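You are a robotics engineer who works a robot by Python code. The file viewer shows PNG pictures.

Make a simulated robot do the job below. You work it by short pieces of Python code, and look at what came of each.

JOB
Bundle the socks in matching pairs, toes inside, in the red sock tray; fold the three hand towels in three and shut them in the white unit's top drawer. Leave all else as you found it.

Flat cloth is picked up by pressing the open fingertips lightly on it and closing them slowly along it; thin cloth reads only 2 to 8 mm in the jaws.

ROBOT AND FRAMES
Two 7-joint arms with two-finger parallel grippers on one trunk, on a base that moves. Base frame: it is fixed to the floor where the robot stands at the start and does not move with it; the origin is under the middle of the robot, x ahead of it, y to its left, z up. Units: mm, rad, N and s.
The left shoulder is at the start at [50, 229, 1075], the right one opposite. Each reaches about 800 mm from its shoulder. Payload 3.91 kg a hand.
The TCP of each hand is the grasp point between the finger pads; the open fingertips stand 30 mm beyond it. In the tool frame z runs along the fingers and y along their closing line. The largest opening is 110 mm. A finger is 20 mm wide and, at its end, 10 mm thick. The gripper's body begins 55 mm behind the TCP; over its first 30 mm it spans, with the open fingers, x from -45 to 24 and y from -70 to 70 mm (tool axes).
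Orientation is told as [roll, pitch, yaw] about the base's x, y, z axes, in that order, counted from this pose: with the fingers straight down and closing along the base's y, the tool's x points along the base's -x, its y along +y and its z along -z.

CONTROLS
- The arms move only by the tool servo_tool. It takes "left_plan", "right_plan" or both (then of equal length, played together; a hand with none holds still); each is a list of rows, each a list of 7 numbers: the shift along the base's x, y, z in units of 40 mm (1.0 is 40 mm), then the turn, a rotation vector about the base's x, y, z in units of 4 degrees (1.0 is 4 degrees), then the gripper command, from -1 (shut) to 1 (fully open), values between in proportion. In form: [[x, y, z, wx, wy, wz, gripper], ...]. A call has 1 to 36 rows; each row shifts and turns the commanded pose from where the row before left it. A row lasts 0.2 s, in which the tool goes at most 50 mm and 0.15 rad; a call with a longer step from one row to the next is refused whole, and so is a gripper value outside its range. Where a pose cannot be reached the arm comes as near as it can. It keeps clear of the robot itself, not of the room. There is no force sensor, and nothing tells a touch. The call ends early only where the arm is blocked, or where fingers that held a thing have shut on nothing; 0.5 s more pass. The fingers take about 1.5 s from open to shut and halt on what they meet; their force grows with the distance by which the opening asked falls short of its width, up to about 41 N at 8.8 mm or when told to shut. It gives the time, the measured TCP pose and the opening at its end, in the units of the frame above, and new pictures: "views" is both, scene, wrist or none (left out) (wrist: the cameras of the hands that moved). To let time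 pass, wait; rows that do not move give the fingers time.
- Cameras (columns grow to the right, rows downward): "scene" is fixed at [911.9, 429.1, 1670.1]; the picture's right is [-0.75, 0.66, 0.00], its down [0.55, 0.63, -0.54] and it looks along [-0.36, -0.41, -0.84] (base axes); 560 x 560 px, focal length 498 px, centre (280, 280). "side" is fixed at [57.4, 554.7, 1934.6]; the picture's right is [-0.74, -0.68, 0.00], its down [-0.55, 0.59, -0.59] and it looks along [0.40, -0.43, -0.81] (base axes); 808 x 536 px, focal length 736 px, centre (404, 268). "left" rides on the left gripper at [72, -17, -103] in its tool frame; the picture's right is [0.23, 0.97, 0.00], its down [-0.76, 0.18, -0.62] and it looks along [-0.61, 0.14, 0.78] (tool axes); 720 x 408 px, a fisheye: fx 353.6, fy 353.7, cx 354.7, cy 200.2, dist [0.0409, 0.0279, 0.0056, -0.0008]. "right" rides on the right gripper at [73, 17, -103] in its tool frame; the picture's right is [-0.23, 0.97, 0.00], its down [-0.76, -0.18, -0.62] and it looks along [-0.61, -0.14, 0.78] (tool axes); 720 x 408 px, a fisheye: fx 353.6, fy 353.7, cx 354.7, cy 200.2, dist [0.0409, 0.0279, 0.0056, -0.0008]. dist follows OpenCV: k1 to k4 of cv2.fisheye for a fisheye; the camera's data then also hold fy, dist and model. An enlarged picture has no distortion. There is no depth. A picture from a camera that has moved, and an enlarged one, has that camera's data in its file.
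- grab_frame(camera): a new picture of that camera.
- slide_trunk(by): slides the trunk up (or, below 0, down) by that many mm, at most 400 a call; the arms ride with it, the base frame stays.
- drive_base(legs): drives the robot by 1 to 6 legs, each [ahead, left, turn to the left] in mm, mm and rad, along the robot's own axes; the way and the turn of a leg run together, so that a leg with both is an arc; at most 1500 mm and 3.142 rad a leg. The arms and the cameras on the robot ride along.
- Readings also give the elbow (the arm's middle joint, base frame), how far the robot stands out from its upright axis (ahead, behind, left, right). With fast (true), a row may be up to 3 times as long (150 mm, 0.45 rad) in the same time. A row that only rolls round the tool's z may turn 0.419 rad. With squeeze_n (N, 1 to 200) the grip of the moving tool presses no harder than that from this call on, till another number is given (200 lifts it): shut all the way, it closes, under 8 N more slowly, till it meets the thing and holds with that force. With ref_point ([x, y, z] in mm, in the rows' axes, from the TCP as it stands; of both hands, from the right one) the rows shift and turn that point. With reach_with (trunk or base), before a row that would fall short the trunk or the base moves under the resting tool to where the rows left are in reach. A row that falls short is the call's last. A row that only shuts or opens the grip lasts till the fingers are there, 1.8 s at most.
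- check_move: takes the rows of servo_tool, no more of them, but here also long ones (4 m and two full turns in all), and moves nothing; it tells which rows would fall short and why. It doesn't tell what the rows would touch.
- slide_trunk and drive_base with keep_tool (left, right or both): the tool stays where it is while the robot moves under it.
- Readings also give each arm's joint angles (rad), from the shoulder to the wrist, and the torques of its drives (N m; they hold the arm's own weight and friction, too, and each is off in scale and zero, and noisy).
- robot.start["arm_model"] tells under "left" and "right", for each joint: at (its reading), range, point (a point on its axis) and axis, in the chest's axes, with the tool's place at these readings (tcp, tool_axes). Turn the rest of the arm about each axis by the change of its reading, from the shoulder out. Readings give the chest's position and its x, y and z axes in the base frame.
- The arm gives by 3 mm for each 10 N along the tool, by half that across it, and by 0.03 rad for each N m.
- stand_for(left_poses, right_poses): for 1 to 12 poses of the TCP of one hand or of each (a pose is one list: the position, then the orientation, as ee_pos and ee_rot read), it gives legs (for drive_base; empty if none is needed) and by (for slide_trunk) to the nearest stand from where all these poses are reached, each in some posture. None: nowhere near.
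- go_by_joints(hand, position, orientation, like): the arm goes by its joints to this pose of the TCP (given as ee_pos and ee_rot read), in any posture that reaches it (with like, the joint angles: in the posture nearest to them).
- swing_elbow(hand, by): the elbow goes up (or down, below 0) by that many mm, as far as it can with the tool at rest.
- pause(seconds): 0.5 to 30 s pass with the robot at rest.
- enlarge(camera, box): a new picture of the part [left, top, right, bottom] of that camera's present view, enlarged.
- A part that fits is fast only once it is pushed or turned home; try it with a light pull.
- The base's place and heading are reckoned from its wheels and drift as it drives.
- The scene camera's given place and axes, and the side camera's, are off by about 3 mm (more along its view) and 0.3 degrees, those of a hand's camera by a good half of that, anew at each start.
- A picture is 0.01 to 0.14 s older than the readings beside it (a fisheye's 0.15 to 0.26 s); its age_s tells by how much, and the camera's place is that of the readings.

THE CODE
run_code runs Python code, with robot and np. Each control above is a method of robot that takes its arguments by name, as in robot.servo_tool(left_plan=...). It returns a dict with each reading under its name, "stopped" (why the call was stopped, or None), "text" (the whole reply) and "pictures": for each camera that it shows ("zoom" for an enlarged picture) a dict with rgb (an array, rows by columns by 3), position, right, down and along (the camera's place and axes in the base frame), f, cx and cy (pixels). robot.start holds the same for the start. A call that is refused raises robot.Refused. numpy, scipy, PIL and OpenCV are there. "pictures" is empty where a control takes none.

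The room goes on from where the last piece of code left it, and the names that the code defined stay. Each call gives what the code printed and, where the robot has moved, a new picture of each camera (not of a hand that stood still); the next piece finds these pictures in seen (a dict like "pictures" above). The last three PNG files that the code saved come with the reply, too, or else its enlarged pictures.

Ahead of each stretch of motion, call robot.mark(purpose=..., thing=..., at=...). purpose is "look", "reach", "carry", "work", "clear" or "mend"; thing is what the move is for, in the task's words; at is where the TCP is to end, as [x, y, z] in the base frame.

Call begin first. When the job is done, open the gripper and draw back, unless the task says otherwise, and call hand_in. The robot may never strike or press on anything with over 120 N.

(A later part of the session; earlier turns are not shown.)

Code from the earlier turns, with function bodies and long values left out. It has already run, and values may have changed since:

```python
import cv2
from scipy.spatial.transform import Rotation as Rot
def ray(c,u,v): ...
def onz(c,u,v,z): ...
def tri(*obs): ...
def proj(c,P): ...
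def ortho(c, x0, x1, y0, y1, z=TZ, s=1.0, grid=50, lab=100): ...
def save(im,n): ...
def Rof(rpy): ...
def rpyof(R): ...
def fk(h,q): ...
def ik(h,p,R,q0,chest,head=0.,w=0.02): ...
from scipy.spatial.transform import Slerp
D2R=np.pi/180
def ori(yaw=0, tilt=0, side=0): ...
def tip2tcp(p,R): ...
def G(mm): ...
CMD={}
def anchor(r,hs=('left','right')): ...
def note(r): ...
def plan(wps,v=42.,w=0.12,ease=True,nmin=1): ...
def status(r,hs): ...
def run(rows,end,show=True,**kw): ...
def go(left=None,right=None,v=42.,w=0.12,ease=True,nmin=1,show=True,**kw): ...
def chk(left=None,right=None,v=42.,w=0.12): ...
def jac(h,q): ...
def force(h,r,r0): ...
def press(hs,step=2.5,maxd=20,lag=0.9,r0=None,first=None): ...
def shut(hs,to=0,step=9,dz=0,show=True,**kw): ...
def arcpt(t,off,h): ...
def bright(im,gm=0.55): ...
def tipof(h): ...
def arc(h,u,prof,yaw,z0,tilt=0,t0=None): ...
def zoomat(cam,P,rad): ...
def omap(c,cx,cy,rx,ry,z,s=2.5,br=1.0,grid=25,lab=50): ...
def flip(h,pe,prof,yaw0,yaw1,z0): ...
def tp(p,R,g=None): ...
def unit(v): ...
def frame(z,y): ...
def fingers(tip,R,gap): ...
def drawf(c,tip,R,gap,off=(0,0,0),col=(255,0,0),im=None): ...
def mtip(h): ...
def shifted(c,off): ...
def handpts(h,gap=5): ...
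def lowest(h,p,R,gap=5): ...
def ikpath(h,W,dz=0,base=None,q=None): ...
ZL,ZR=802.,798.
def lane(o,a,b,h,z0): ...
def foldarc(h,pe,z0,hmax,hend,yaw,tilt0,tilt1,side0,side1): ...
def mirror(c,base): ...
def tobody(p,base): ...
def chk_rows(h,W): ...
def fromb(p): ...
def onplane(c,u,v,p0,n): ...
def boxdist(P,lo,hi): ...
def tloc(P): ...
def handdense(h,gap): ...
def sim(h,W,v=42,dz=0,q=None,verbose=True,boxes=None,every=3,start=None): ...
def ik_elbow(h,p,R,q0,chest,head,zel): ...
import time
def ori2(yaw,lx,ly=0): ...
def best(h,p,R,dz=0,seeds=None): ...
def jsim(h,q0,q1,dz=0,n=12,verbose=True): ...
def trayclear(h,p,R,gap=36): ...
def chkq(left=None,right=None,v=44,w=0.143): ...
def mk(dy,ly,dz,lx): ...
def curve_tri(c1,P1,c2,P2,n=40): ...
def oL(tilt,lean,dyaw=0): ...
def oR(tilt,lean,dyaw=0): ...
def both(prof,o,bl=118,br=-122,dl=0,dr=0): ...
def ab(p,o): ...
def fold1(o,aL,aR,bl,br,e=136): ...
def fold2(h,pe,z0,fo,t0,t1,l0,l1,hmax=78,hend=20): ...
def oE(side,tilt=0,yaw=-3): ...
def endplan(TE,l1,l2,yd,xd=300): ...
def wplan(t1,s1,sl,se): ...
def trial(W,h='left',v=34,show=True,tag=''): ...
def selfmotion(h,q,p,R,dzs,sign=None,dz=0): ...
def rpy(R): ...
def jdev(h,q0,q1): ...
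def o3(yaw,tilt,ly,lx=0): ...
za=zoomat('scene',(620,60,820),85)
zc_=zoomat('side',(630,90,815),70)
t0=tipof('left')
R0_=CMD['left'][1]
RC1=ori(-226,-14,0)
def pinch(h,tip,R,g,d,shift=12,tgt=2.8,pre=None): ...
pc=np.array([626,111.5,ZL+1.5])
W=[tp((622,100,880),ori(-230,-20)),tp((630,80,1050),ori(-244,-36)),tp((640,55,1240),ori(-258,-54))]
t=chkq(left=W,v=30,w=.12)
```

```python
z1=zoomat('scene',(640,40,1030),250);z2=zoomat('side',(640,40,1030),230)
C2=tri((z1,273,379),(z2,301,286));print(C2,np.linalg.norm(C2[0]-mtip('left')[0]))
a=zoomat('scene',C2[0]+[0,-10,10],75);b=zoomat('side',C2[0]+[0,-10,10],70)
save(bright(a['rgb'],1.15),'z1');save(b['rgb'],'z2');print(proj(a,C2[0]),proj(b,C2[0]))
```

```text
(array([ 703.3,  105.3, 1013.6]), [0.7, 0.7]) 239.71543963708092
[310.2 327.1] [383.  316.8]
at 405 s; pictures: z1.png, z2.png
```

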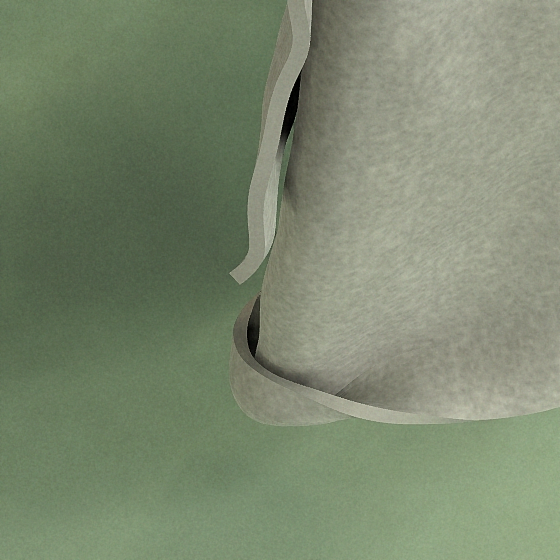

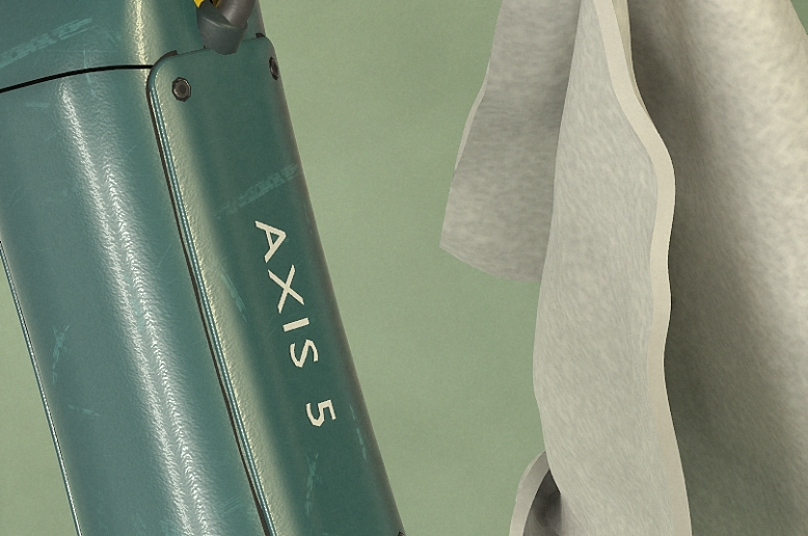

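```python
C2=tri((a,235,275),(b,441,247));print(C2,tri((a,252,205),(b,457,165)),np.linalg.norm(C2[0]-mtip('left')[0]))
for tl_,sd_ in ((44,0),(48,-15),(42,-20)):
    Rf=ori(-370,tl_,sd_);sl=Slerp([0,1],Rot.from_matrix([CMD['left'][1],Rf]))
    rv=Rot.from_matrix(Rf@CMD['left'][1].T).as_rotvec();print(np.round(rv,2),np.round(np.linalg.norm(rv)/D2R))
    t0=tipof('left');t1=np.array([585,65,1240.])
    W=[tp(t0+(t1-t0)*f,sl(f).as_matrix()) for f in (.5,1)]
    q=sim('left',W,every=5);print(chkq(left=W))
```

```text
(array([ 708.8,   79.5, 1014.9]), [0.2, 0.2]) (array([ 701.7,   78.7, 1047.5]), [3.9, 3.9]) 235.88863556842475
[ 1.4 -1.4 -1.4] 137.0
5 [ 627.6   55.9 1240.6] [2.02, 0.89, -1.16, 1.29, -0.98, 1.79, -0.97] 0.0 [ 413.2  293.1 1188.6] {'table': 308, 'unit': 517}
10 [ 614.7   59.2 1240.2] [2.1, 0.84, -1.16, 1.38, -1.16, 1.91, -1.39] 0.0 [ 413.8  282.9 1207.2] {'table': 313, 'unit': 517}
15 [ 602.4   63.1 1239.6] [2.14, 0.86, -1.15, 1.59, -1.33, 1.93, -1.79] 0.0 [ 404.6  288.7 1212.4] {'table': 315, 'unit': 517}
20 [ 588.6   64.9 1240. ] [2.16, 0.94, -1.13, 1.86, -1.49, 1.86, -2.18] 0.0 [ 388.1  306.8 1204.9] {'table': 316, 'unit': 517}
22 [ 585.   65. 1240.] [2.15, 0.97, -1.12, 1.93, -1.52, 1.84, -2.27] 0.0 [ 383.   312.5 1201.1] {'table': 316, 'unit': 517}
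worst {'table': 302, 'unit': 514} err 0.0 elbow ymin 283
every row is in reach
[ 1.2 -1.6 -1.3] 138.0
5 [ 627.6   56.3 1240.3] [1.99, 0.94, -1.13, 1.35, -0.98, 1.72, -0.99] 0.0 [ 406.2  303.7 1178.8] {'table': 306, 'unit': 516}
10 [ 614.7   59.3 1240.1] [2.04, 0.93, -1.1, 1.47, -1.13, 1.78, -1.42] 0.0 [ 402.4  303.5 1187.1] {'table': 310, 'unit': 517}
15 [ 602.3   62.7 1239.9] [2.05, 0.99, -1.06, 1.67, -1.27, 1.76, -1.85] 0.0 [ 390.1  314.8 1183.8] {'table': 311, 'unit': 517}
20 [ 588.5   64.7 1240.1] [2.03, 1.09, -1.0, 1.89, -1.38, 1.65, -2.3] 0.0 [ 369.   334.6 1168.9] {'table': 311, 'unit': 517}
22 [ 585.   65. 1240.] [2.01, 1.12, -0.99, 1.94, -1.4, 1.62, -2.41] 0.0 [ 362.4  340.  1163.8] {'table': 310, 'unit': 517}
worst {'table': 302, 'unit': 514} err 0.0 elbow ymin 302
every row is in reach
[ 1.  -1.6 -1.4] 135.0
5 [ 627.2   56.6 1240.5] [1.98, 0.94, -1.12, 1.34, -0.96, 1.72, -1.02] 0.0 [ 406.3  304.7 1175.9] {'table': 305, 'unit': 516}
10 [ 613.6   59.7 1240.1] [2.01, 0.94, -1.08, 1.45, -1.09, 1.78, -1.49] 0.0 [ 403.5  304.6 1182.2] {'table': 308, 'unit': 517}
15 [ 600.2   62.9 1239.7] [2.01, 0.99, -1.03, 1.62, -1.21, 1.76, -1.96] 0.0 [ 392.5  315.2 1178.1] {'table': 309, 'unit': 517}
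20 [ 586.3   64.9 1240. ] [1.98, 1.08, -0.96, 1.82, -1.3, 1.68, -2.41] 0.0 [ 374.3  332.4 1164.8] {'table': 308, 'unit': 516}
21 [ 585.   65. 1240.] [1.98, 1.09, -0.95, 1.83, -1.3, 1.67, -2.45] 0.0 [ 372.4  334.1 1163.2] {'table': 308, 'unit': 516}
worst {'table': 302, 'unit': 514} err 0.0 elbow ymin 303
every row is in reach
at 408 s; pictures: scene, side
```

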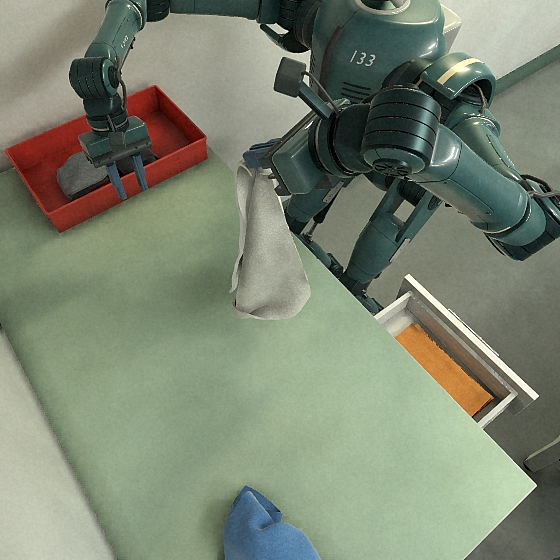

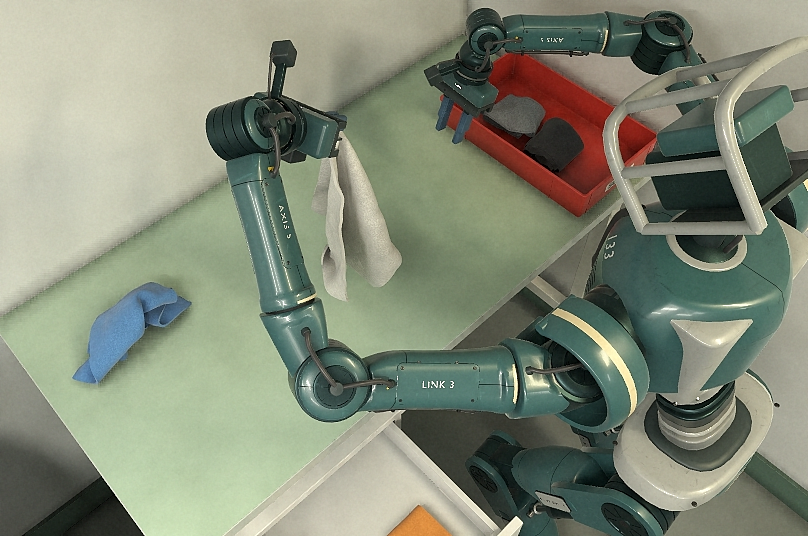

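```python
time.sleep(3.0)
a=zoomat('scene',(680,50,1010),110);b=zoomat('side',(680,50,1010),100)
save(bright(a['rgb'],1.15),'z1');save(b['rgb'],'z2')
```

```text
at 408 s; pictures: z1.png, z2.png
```

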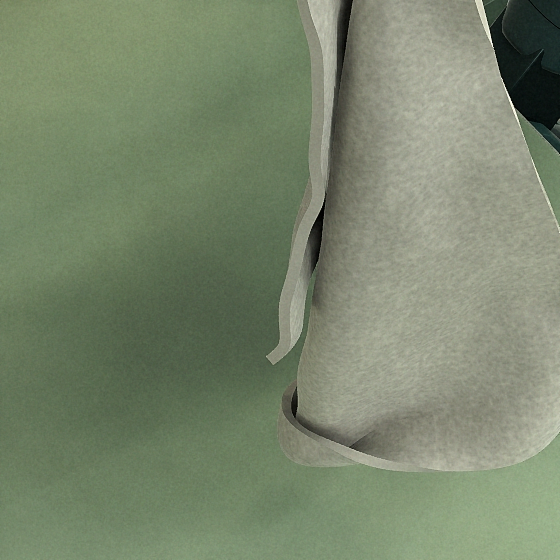

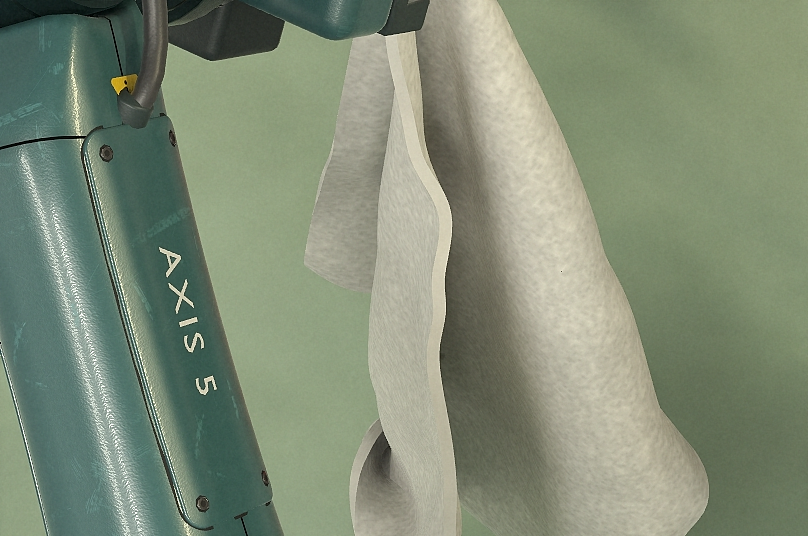

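```python
time.sleep(3.0)
a2=zoomat('scene',(680,50,1010),110);b2=zoomat('side',(680,50,1010),100)
save(bright(a2['rgb'],1.15),'z1');save(b2['rgb'],'z2')
```

```text
at 408 s; pictures: z1.png, z2.png
```

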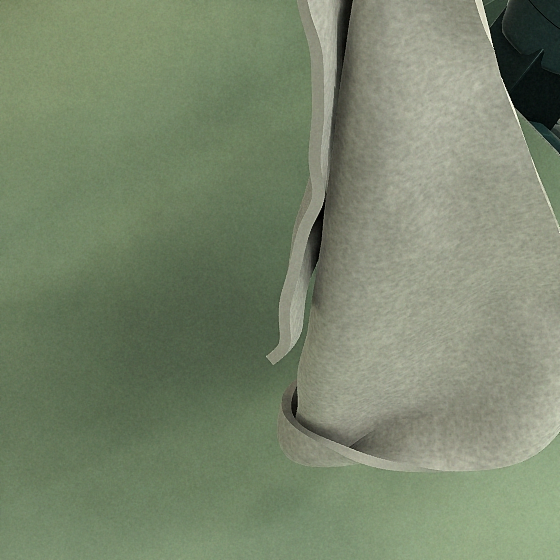

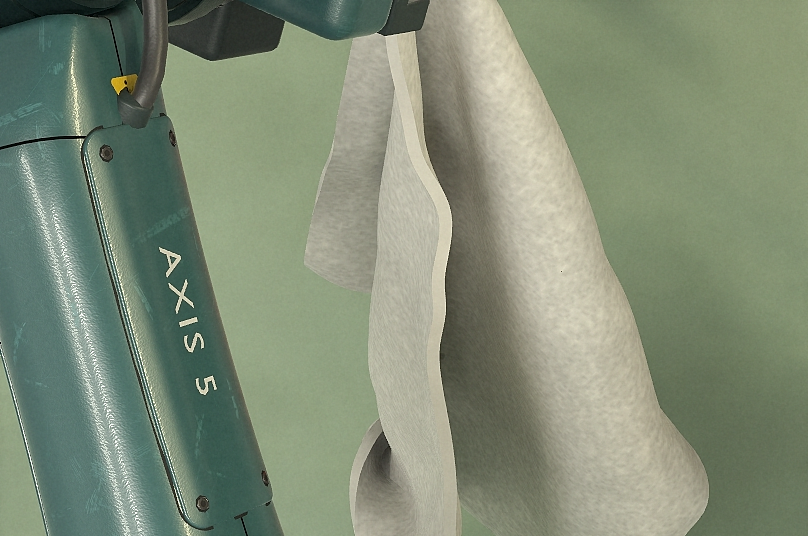

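```python
Rf=ori(-368,47,-12);sl=Slerp([0,1],Rot.from_matrix([CMD['left'][1],Rf]))
t0=tipof('left');t1=np.array([595,70,1240.])
WL=[tp(t0+(t1-t0)*f,sl(f).as_matrix()) for f in (.5,1)]
RR=ori(-86,-62);WR=[tp((650,-200,990),ori(-90,-38),G(32)),tp((604,-125,1035),RR,G(28))]
q=sim('right',WR,every=3);t=chkq(left=WL,right=WR,w=0.11);print(t)
```

```text
3 [ 666.1 -226.   974.1] [1.71, 0.52, -1.54, 1.4, -1.15, 1.3, -0.75] 0.0 [ 440.  -535.  1128.7] {'table': 166, 'unit': 475}
6 [ 631.6 -169.8 1008.3] [1.59, 0.57, -1.4, 1.53, -0.99, 1.13, -0.79] 0.0 [ 434.4 -548.3 1099. ] {'table': 198, 'unit': 472}
9 [ 604. -125. 1035.] [1.49, 0.56, -1.3, 1.62, -0.9, 0.97, -0.83] 0.0 [ 434.4 -547.7 1071.6] {'table': 211, 'unit': 474}
worst {'table': 147, 'unit': 472} err 0.0 elbow ymin -549
every row is in reach
at 408 s; pictures: scene, side
```

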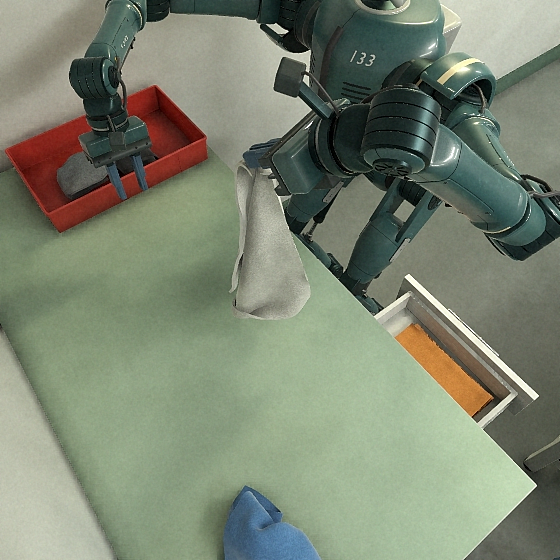

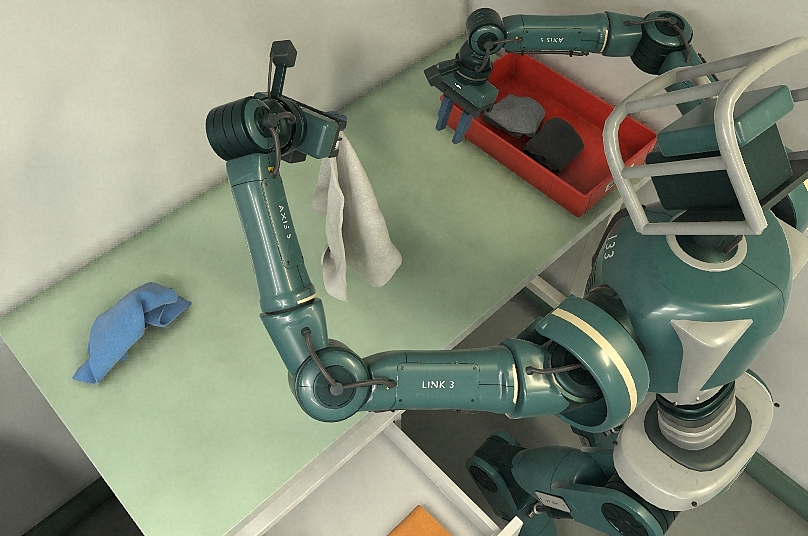

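```python
robot.mark(purpose='mend',thing='white hand towel',at=WR[-1][0].tolist())
r=go(left=WL,right=WR,w=0.11,views='both')
time.sleep(3.0)
```

```text
left pos [ 574.4   79.2 1259.1] err [-0.2  0.  -0.9] rot err [-0.1  0.  -0.2] gap 2.4 q [2.04, 1.08, -1.02, 1.92, -1.46, 1.67, -2.37] elb [ 369.  334. 1170.] tq [9.45, -3.22, 4.03, -3.04, -0.46, -0.57, -0.02]
right pos [ 607.4 -150.9 1049.1] err [1.6 0.5 0. ] rot err [ 0.3  0.1 -0.4] gap 27.6 q [1.47, 0.56, -1.28, 1.62, -0.92, 0.97, -0.82] elb [ 435. -547. 1068.] tq [13.9, 1.72, 7.14, 0.58, 0.53, -0.42, -0.13]
t 413.3 chest [143.4, -145.3, 1089.1] stopped None
at 413 s; pictures: scene, right, left, side
```

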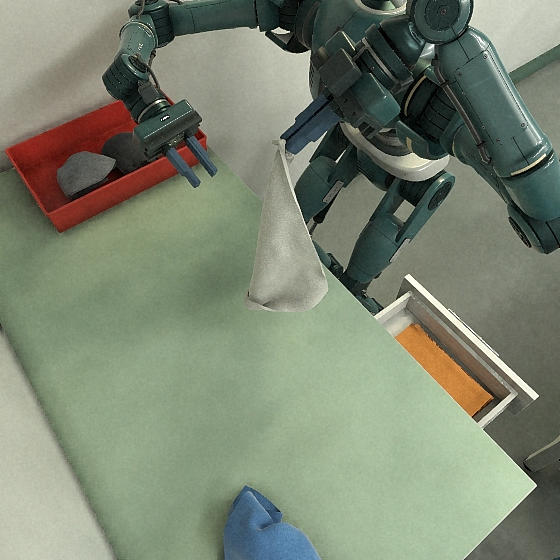

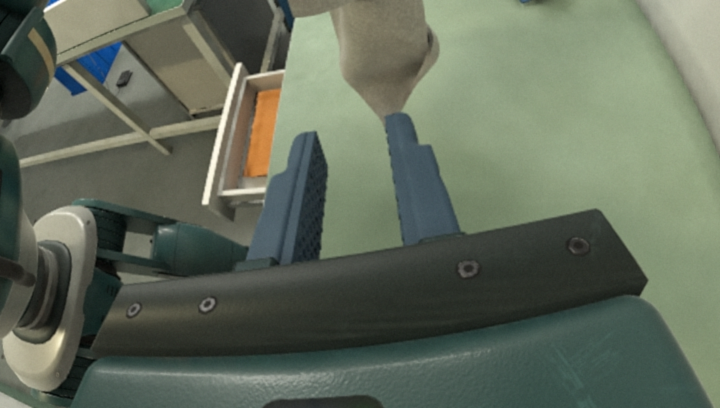

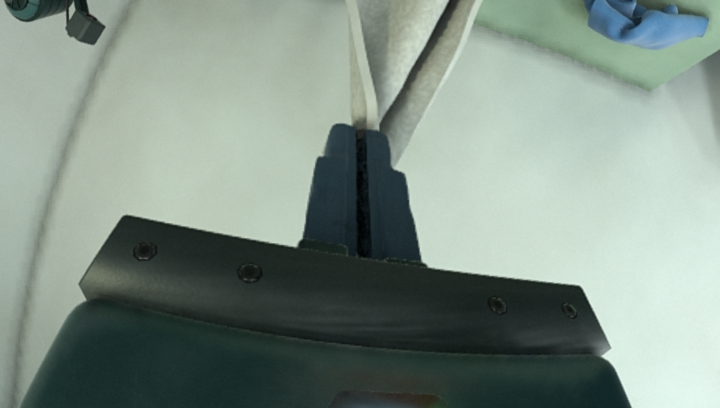

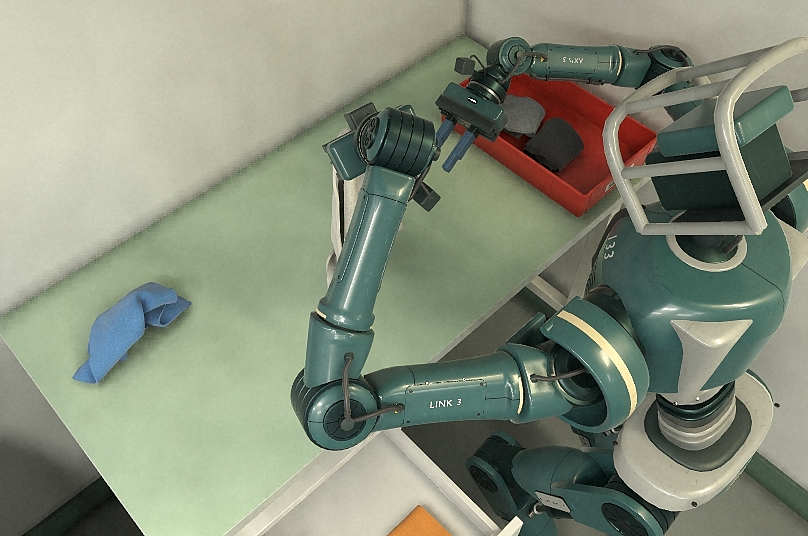

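```python
time.sleep(2.0)
a=zoomat('scene',(595,10,1020),130);b=zoomat('side',(595,10,1020),120);cr=robot.grab_frame(camera='right')['pictures']['right']
save(bright(a['rgb'],1.15),'z1');save(b['rgb'],'z2');save(bright(cr['rgb'],1.3),'z3')
```

```text
at 414 s; pictures: z1.png, z2.png, z3.png
```

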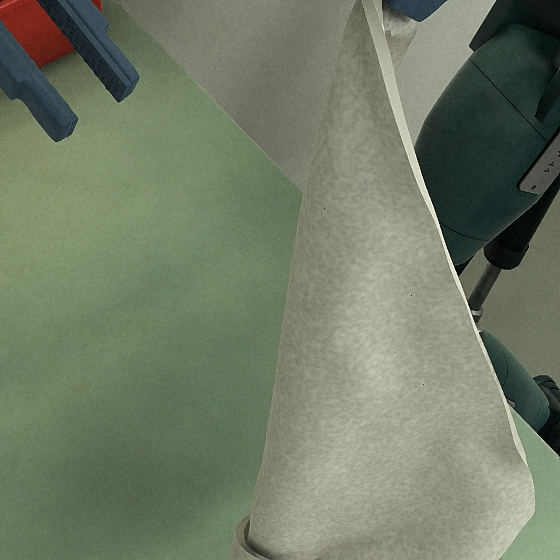

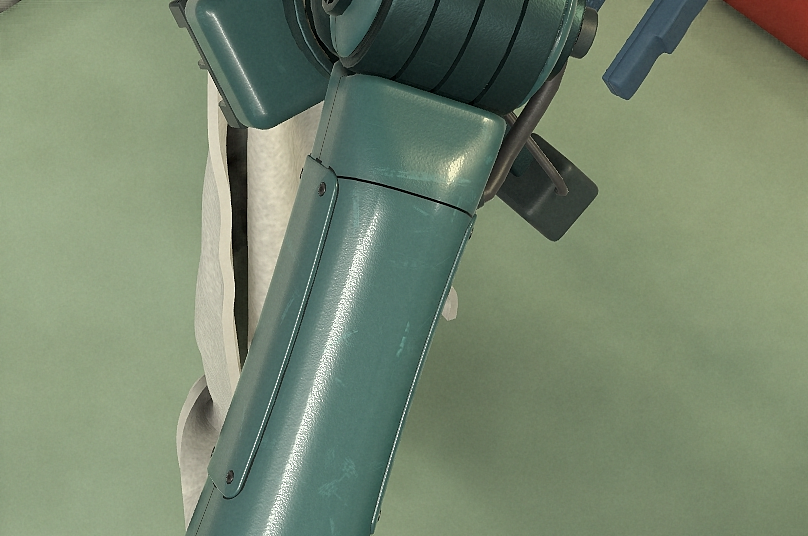

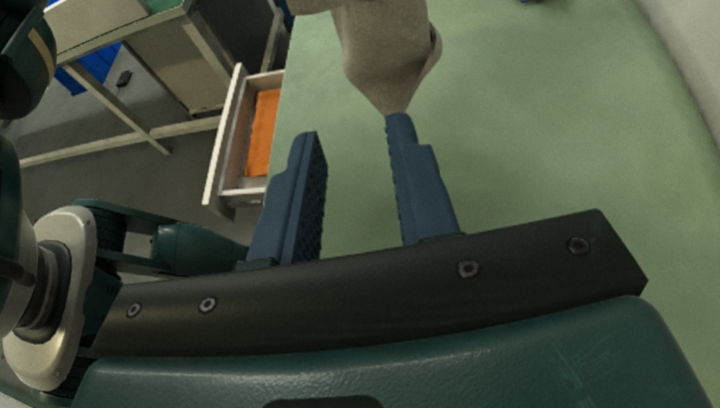

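```python
zr=robot.enlarge(camera='right',box=[250,0,460,130])['pictures']['zoom'];save(bright(zr['rgb'],1.4),'z1')
print(tri((cr,293,14),(b,455,318)),tri((cr,293,14),(b,445,320)))
o,d=ray(cr,293,14);T=mtip('left')[0]
for s in range(200,340,15): p=o+d*s;print(np.round(p),round(np.linalg.norm(p-T)),np.round(proj(b,p)),np.round(proj(a,p)))
cl=robot.grab_frame(camera='left')['pictures']['left'];save(cl['rgb'],'z2')
```

```text
(array([ 563.4,   10.5, 1013. ]), [1.5, 1.5]) (array([ 564.4,   13.2, 1012.1]), [3.4, 3.4])
[ 579.  -47. 1052.] 222 [520. 170.] [226. 147.]
[ 576.  -35. 1043.] 223 [508. 202.] [250. 170.]
[ 572.  -23. 1035.] 225 [495. 233.] [273. 192.]
[ 568.  -11. 1027.] 229 [483. 265.] [296. 215.]
[ 565.    1. 1019.] 233 [471. 296.] [319. 237.]
[ 561.   13. 1011.] 238 [458. 328.] [342. 259.]
[ 558.   25. 1002.] 244 [446. 359.] [365. 281.]
[554.  37. 994.] 250 [434. 391.] [387. 303.]
[550.  49. 986.] 258 [421. 422.] [409. 325.]
[547.  61. 978.] 266 [409. 454.] [431. 346.]
at 414 s; pictures: z1.png, z2.png
```

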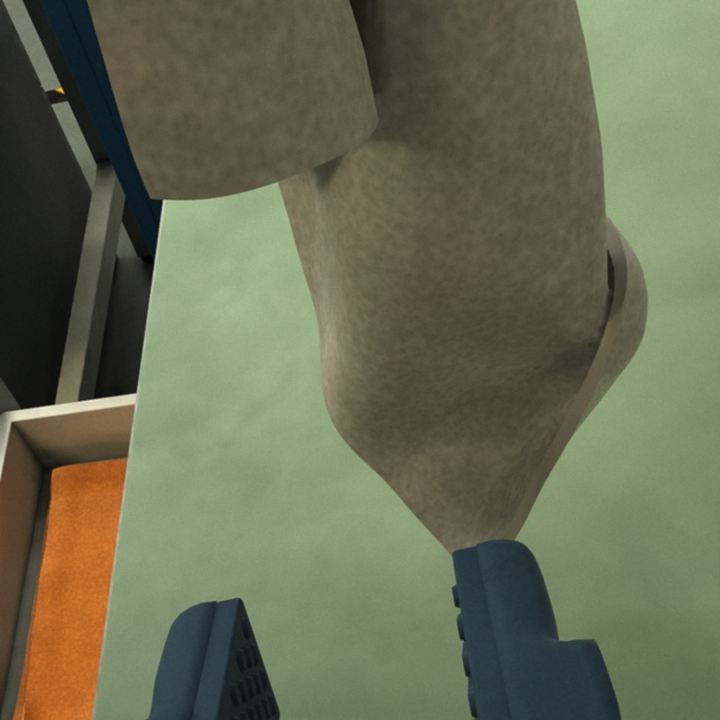

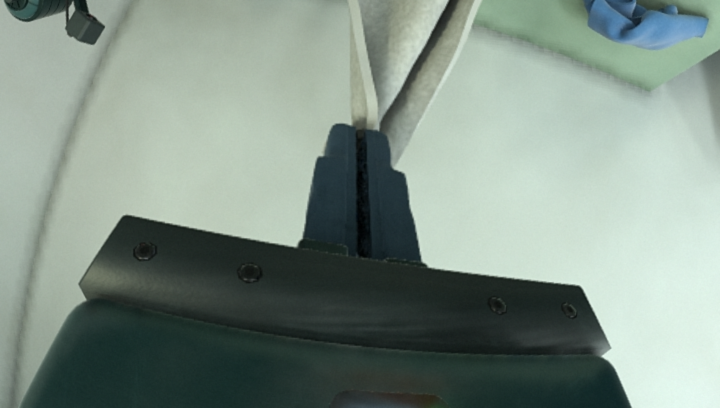

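```python
Rz=lambda d:Rot.from_euler('z',d*D2R).as_matrix()
WL=[tp((612,52,1240),Rz(45)@CMD['left'][1])]
RR=ori(-122,-64);C2e=np.array([632,-16,1016.]);WR=[tp(C2e-RR[:,2]*78+[0,0,0],RR,G(30))]
sim('left',WL,every=9);sim('right',WR,every=9);t=chkq(left=WL,right=WR,w=0.08);print(t)
if 'every row' in t:
    robot.mark(purpose='mend',thing='white hand towel',at=WR[-1][0].tolist())
    r=go(left=WL,right=WR,w=0.07,views='both');time.sleep(3.0)
```

```text
8 [ 612.   52. 1240.] [2.32, 0.74, -1.43, 1.86, -1.71, 1.98, -1.56] 0.0 [ 400.8  258.7 1257.3] {'table': 316, 'unit': 516}
worst {'table': 312, 'unit': 516} err 0.0 elbow ymin 259
7 [ 594.8  -75.5 1050.2] [1.64, 0.53, -1.44, 2.07, -2.09, 0.72, 0.73] 0.0 [ 440.8 -537.5 1110.2] {'table': 238, 'unit': 469}
worst {'table': 211, 'unit': 469} err 0.1 elbow ymin -560
every row is in reach
left pos [ 590.    43.2 1258.7] err [-1.1 -0.9 -1.3] rot err [-0.3 -0.  -0.3] gap 2.2 q [2.38, 0.74, -1.51, 1.87, -1.68, 1.93, -1.55] elb [ 390.  261. 1265.] tq [9.1, -1.84, 4.59, -3.56, -0.79, -0.12, 0.01]
right pos [ 581.5  -98.6 1063.5] err [ 0.9 -0.3  0.2] rot err [ 0.3 -0.  -0.5] gap 30.4 q [1.83, 0.53, -1.65, 2.07, -2.13, 0.58, 0.89] elb [ 432. -538. 1159.] tq [11.84, 1.12, 6.92, -1.11, -0.48, -0.38, -0.06]
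t 417.1 chest [143.3, -145.2, 1089.0] stopped None
at 417 s; pictures: scene, right, left, side
```

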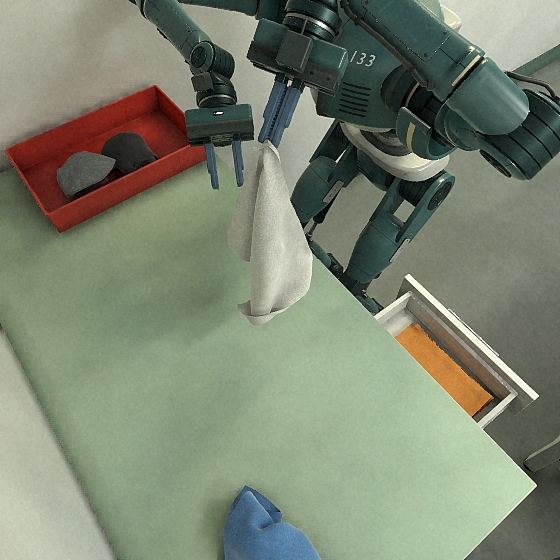

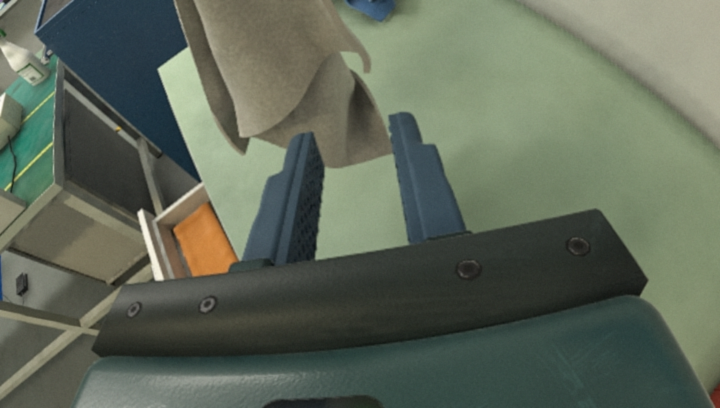

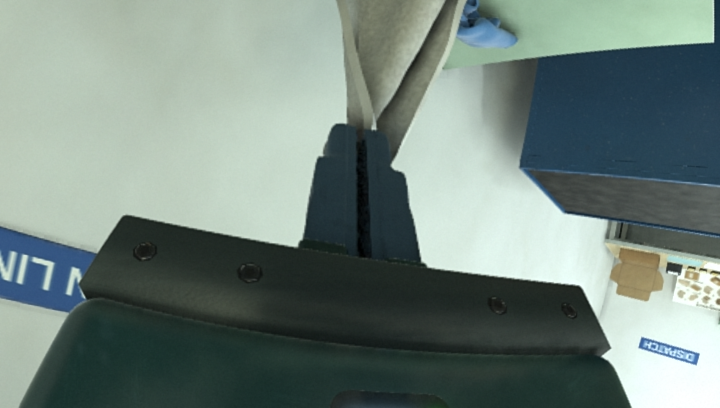

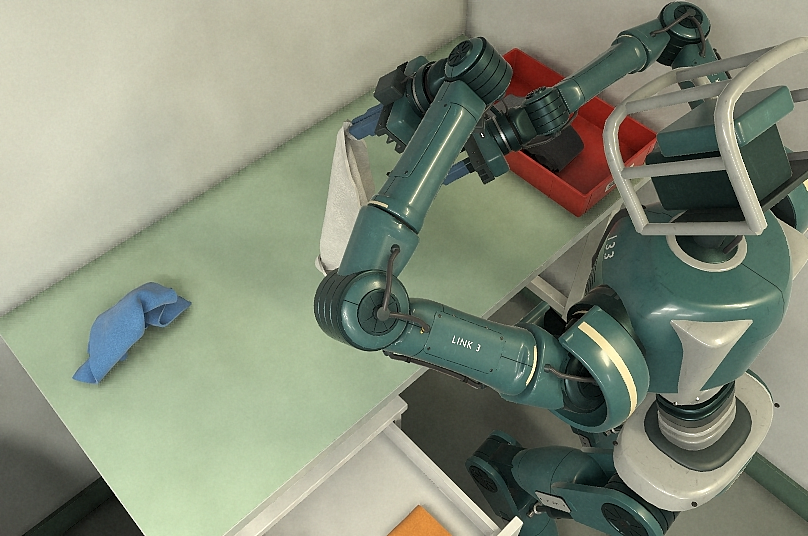

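```python
time.sleep(3.0)
a=zoomat('scene',C2e,100);b=zoomat('side',C2e,90);cr=robot.grab_frame(camera='right')['pictures']['right']
save(bright(a['rgb'],1.15),'z1');save(b['rgb'],'z2');save(bright(cr['rgb'],1.3),'z3')
```

```text
at 419 s; pictures: z1.png, z2.png, z3.png
```

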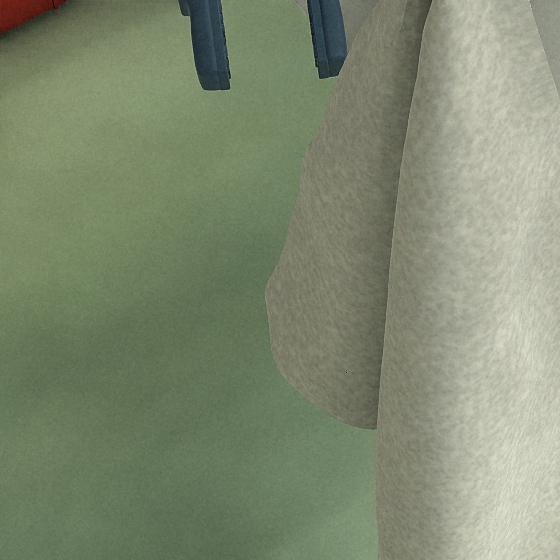

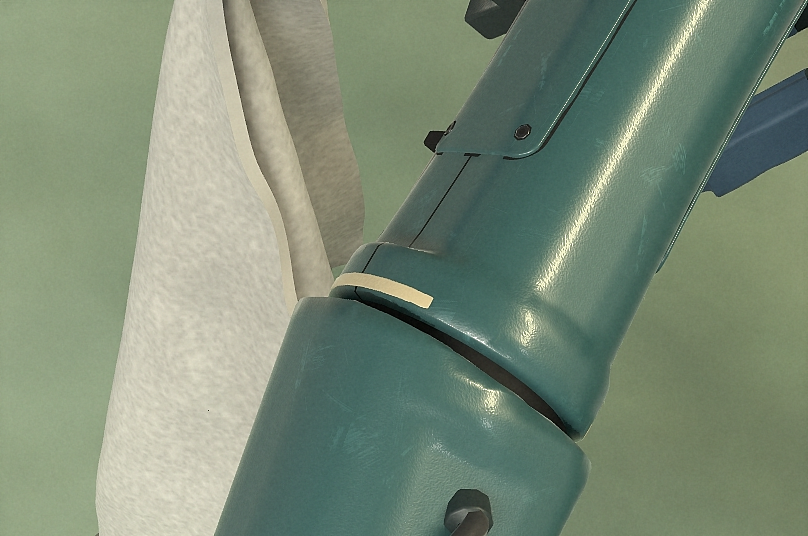

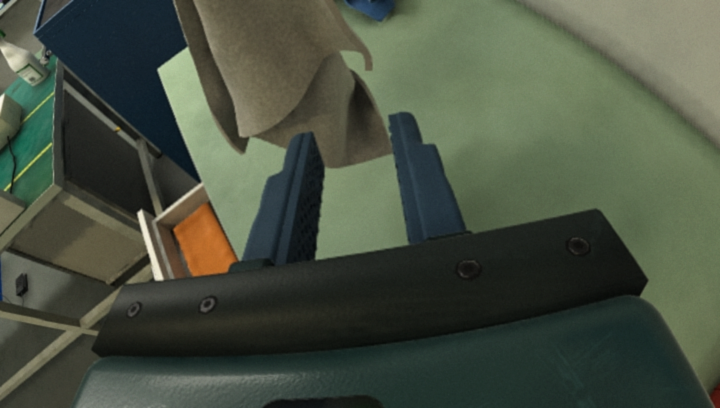

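```python
o,d=ray(cr,240,137);T=mtip('left')[0]
for s in range(170,260,10): p=o+d*s;print(np.round(p),round(np.linalg.norm(p-T)),np.round(proj(b,p)),np.round(proj(a,p)))
print(np.round(curve_tri(cr,[(240,137),(265,130),(290,115),(305,95),(320,68),(340,52)],a,[(266,292),(268,340),(280,378),(310,405),(345,424),(376,430)])))
zr=robot.enlarge(camera='right',box=[170,0,400,180])['pictures']['zoom'];save(bright(zr['rgb'],1.5),'z1')
```

```text
[ 559.  -36. 1056.] 209 [613. 271.] [401.  70.]
[ 558.  -29. 1049.] 212 [598. 298.] [416.  94.]
[ 558.  -22. 1042.] 216 [583. 325.] [430. 119.]
[ 558.  -15. 1036.] 220 [568. 352.] [444. 143.]
[ 558.   -7. 1029.] 224 [553. 379.] [458. 167.]
[ 557.   -0. 1022.] 229 [539. 406.] [472. 191.]
[ 557.    7. 1015.] 234 [524. 432.] [486. 214.]
[ 557.   14. 1008.] 240 [509. 459.] [500. 238.]
[ 557.   22. 1001.] 245 [495. 486.] [513. 261.]
[[ 591.   33.  973.   38.]
 [ 600.   31.  968.   28.]
 [ 613.   32.  968.   16.]
 [ 624.   35.  977.    9.]
 [ 637.   40.  990.    0.]
 [ 652.   29. 1003.    0.]]
at 419 s; pictures: z1.png
```

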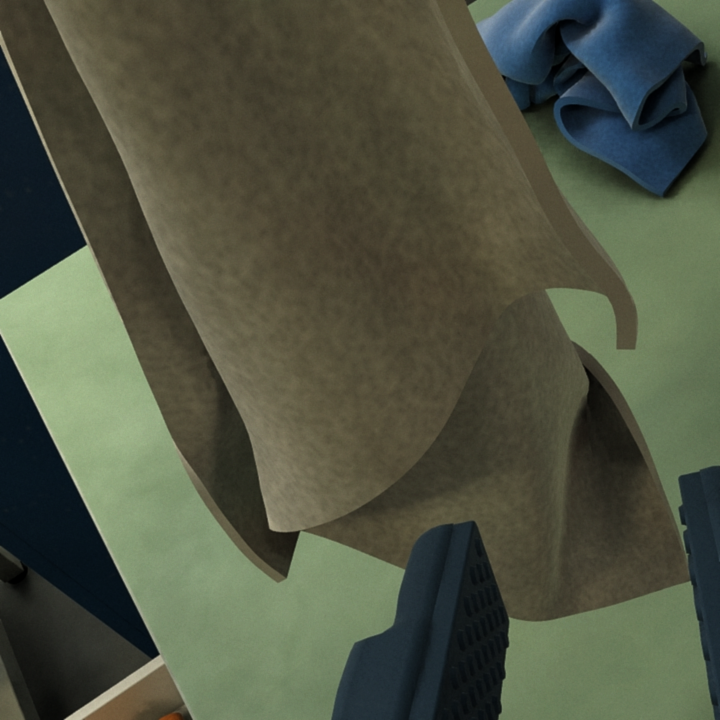

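```python
C=tri((zr,626,348),(a,266,292));print(C,np.linalg.norm(C[0]-mtip('left')[0]),proj(b,C[0]))
print(tri((zr,626,348),(a,266,292),(b,362,240)))
print('long edge');print(np.round(curve_tri(zr,[(618,345),(615,310),(605,293),(580,288),(545,289),(510,308),(475,355),(440,430)],a,[(266,292),(268,340),(280,378),(310,405),(345,424),(376,430)])))
print('short edge');print(np.round(curve_tri(zr,[(630,340),(628,290),(595,240),(560,195),(520,110),(480,30)],a,[(266,292),(280,262),(298,205),(303,160),(320,130),(338,80),(375,10)])))
print(np.round(curve_tri(zr,[(630,340),(628,290),(595,240),(560,195),(520,110),(480,30)],b,[(360,245),(364,215),(356,160),(345,120),(340,80),(328,0)])))
```

```text
(array([ 642.6,  -16.2, 1018.2]), [2.4, 2.4]) 232.57621433863915 [383.1 251.5]
(array([ 645.2,  -14.4, 1020.1]), [3.5, 3.9, 4.5])
long edge
[[ 649.   -6. 1008.    0.]
 [ 652.   -2. 1014.    1.]
 [ 652.    1. 1018.    0.]
 [ 655.   17. 1007.    0.]
 [ 652.   30. 1003.    0.]
 [ 644.   39.  997.    0.]
 [ 634.   40.  988.    3.]
 [ 621.   35.  975.   11.]]
short edge
[[ 644.  -16. 1019.    3.]
 [ 648.  -11. 1027.    4.]
 [ 649.   -4. 1036.    2.]
 [ 648.    1. 1046.    0.]
 [ 648.    8. 1062.    0.]
 [ 646.   12. 1076.    0.]]
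[[ 650.  -14. 1016.    2.]
 [ 650.  -15. 1029.    0.]
 [ 647.  -12. 1042.    0.]
 [ 643.   -8. 1053.    0.]
 [ 641.   -5. 1070.    0.]
 [ 640.   -2. 1084.    0.]]
at 419 s; pictures: none, as the robot has not moved
```

```python
RR=ori(-113,-64);tg=np.array([649,3,1015.]);zr_prev=zr
WR=[tp(tg-RR[:,2]*44,RR,G(30))]
sim('right',WR,every=9);t=chkq(right=WR,v=20);print(t)
robot.mark(purpose='mend',thing='white hand towel',at=tip2tcp(tg,RR).tolist())
r=go(right=WR,v=20,views='wrist')
zr=robot.enlarge(camera='right',box=[260,20,460,200])['pictures']['zoom'];save(drawf(dict(zr,rgb=bright(zr['rgb'],1.5)),tg,RR,30),'z1')
```

```text
3 [ 633.5  -33.4 1034.3] [1.8, 0.39, -1.7, 1.78, -1.67, 0.39, 0.33] 0.1 [ 454.7 -497.6 1152.1] {'table': 222, 'unit': 444}
worst {'table': 222, 'unit': 444} err 0.1 elbow ymin -528
every row is in reach
right pos [ 624.2  -58.3 1047.4] err [ 1.2 -0.1 -0. ] rot err [ 0.4 -0.1 -0.6] gap 30.4 q [1.85, 0.38, -1.78, 1.78, -1.68, 0.32, 0.39] elb [ 452. -495. 1170.] tq [13.09, 2.29, 7.3, -0.93, -0.25, -0.62, -0.05]
t 420.4 chest [143.0, -145.4, 1090.4] stopped None
at 420 s; pictures: scene, right, side, z1.png
```

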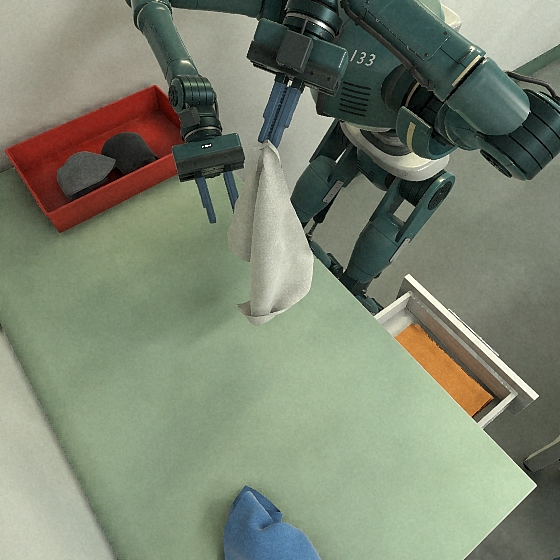

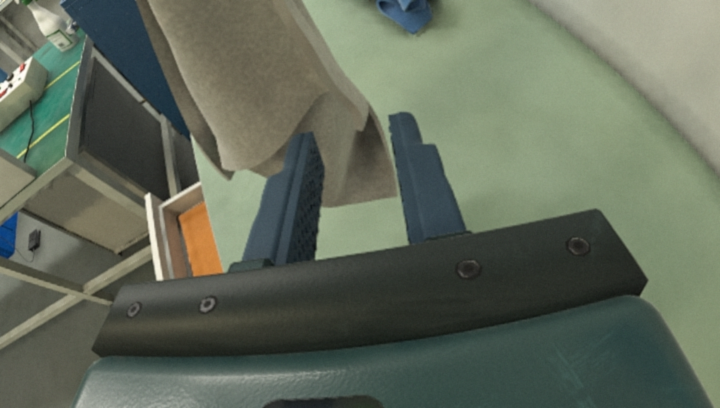

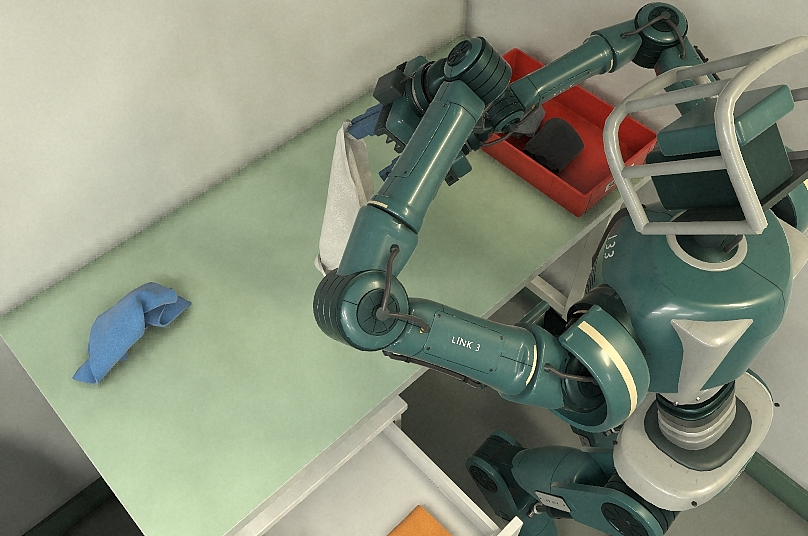

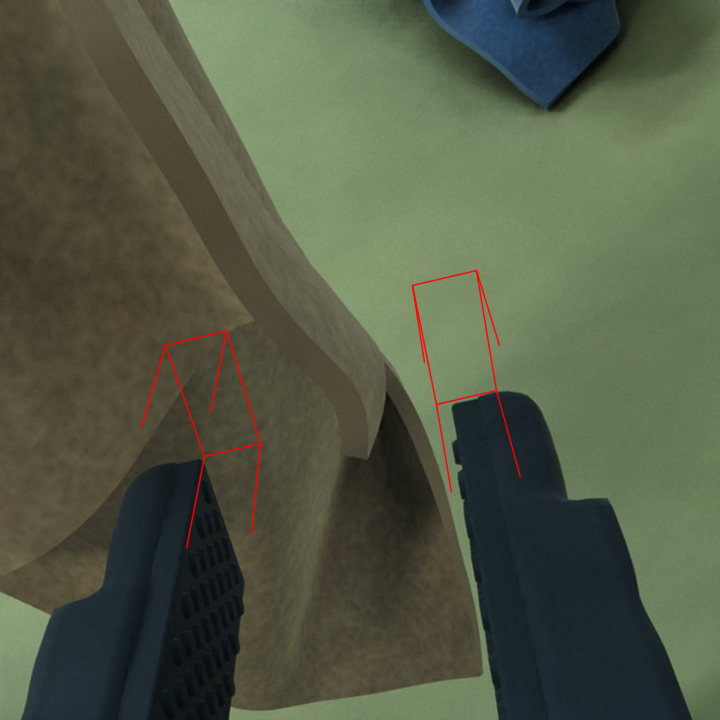

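```python
C=tri((zr_prev,626,348),(zr,355,457));print(C,tri((zr_prev,626,348),(zr,355,457),(a,266,292)))
E=tri((zr_prev,626,305),(zr,362,395));print(E)
Cc=(C[0]*2+tri((zr_prev,626,348),(zr,355,457),(a,266,292))[0])/3
tg=Cc+RR[:,2]*17+RR[:,0]*7;print(Cc,tg,RR[:,0])
```

```text
(array([ 641.6,  -21.8, 1023.8]), [0.6, 0.6]) (array([ 642.6,  -16.4, 1018. ]), [2.3, 0.3, 2.5])
(array([ 646.7,  -17.1, 1029.1]), [0.6, 0.6])
[ 641.9  -20.  1021.9] [ 649.1   -3.1 1020.7] [0.2 0.4 0.9]
at 420 s; pictures: none, as the robot has not moved
```

```python
tg=np.array([649,-1,1019.])
robot.mark(purpose='mend',thing='white hand towel',at=tip2tcp(tg,RR).tolist())
r=go(right=[tp(tg,RR,G(26))],v=12,show=False)
r=shut(['right'],0,step=7,views='wrist')
zr=robot.enlarge(camera='right',box=[260,20,460,200])['pictures']['zoom'];save(bright(zr['rgb'],1.5),'z1')
z=zoomat('scene',tg,70);save(bright(z['rgb'],1.2),'z2')
```

```text
right pos [ 639.8  -25.4 1031.8] err [ 1.3  0.4 -0.4] rot err [ 0.4 -0.  -0.5] gap 2.6 q [1.82, 0.26, -1.8, 1.66, -1.7, 0.29, 0.4] elb [ 466. -460. 1162.] tq [13.98, 2.06, 7.33, -0.99, -0.18, -0.72, -0.11]
t 428.1 chest [143.1, -145.4, 1090.3] stopped None
at 428 s; pictures: scene, right, side, z1.png, z2.png
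```

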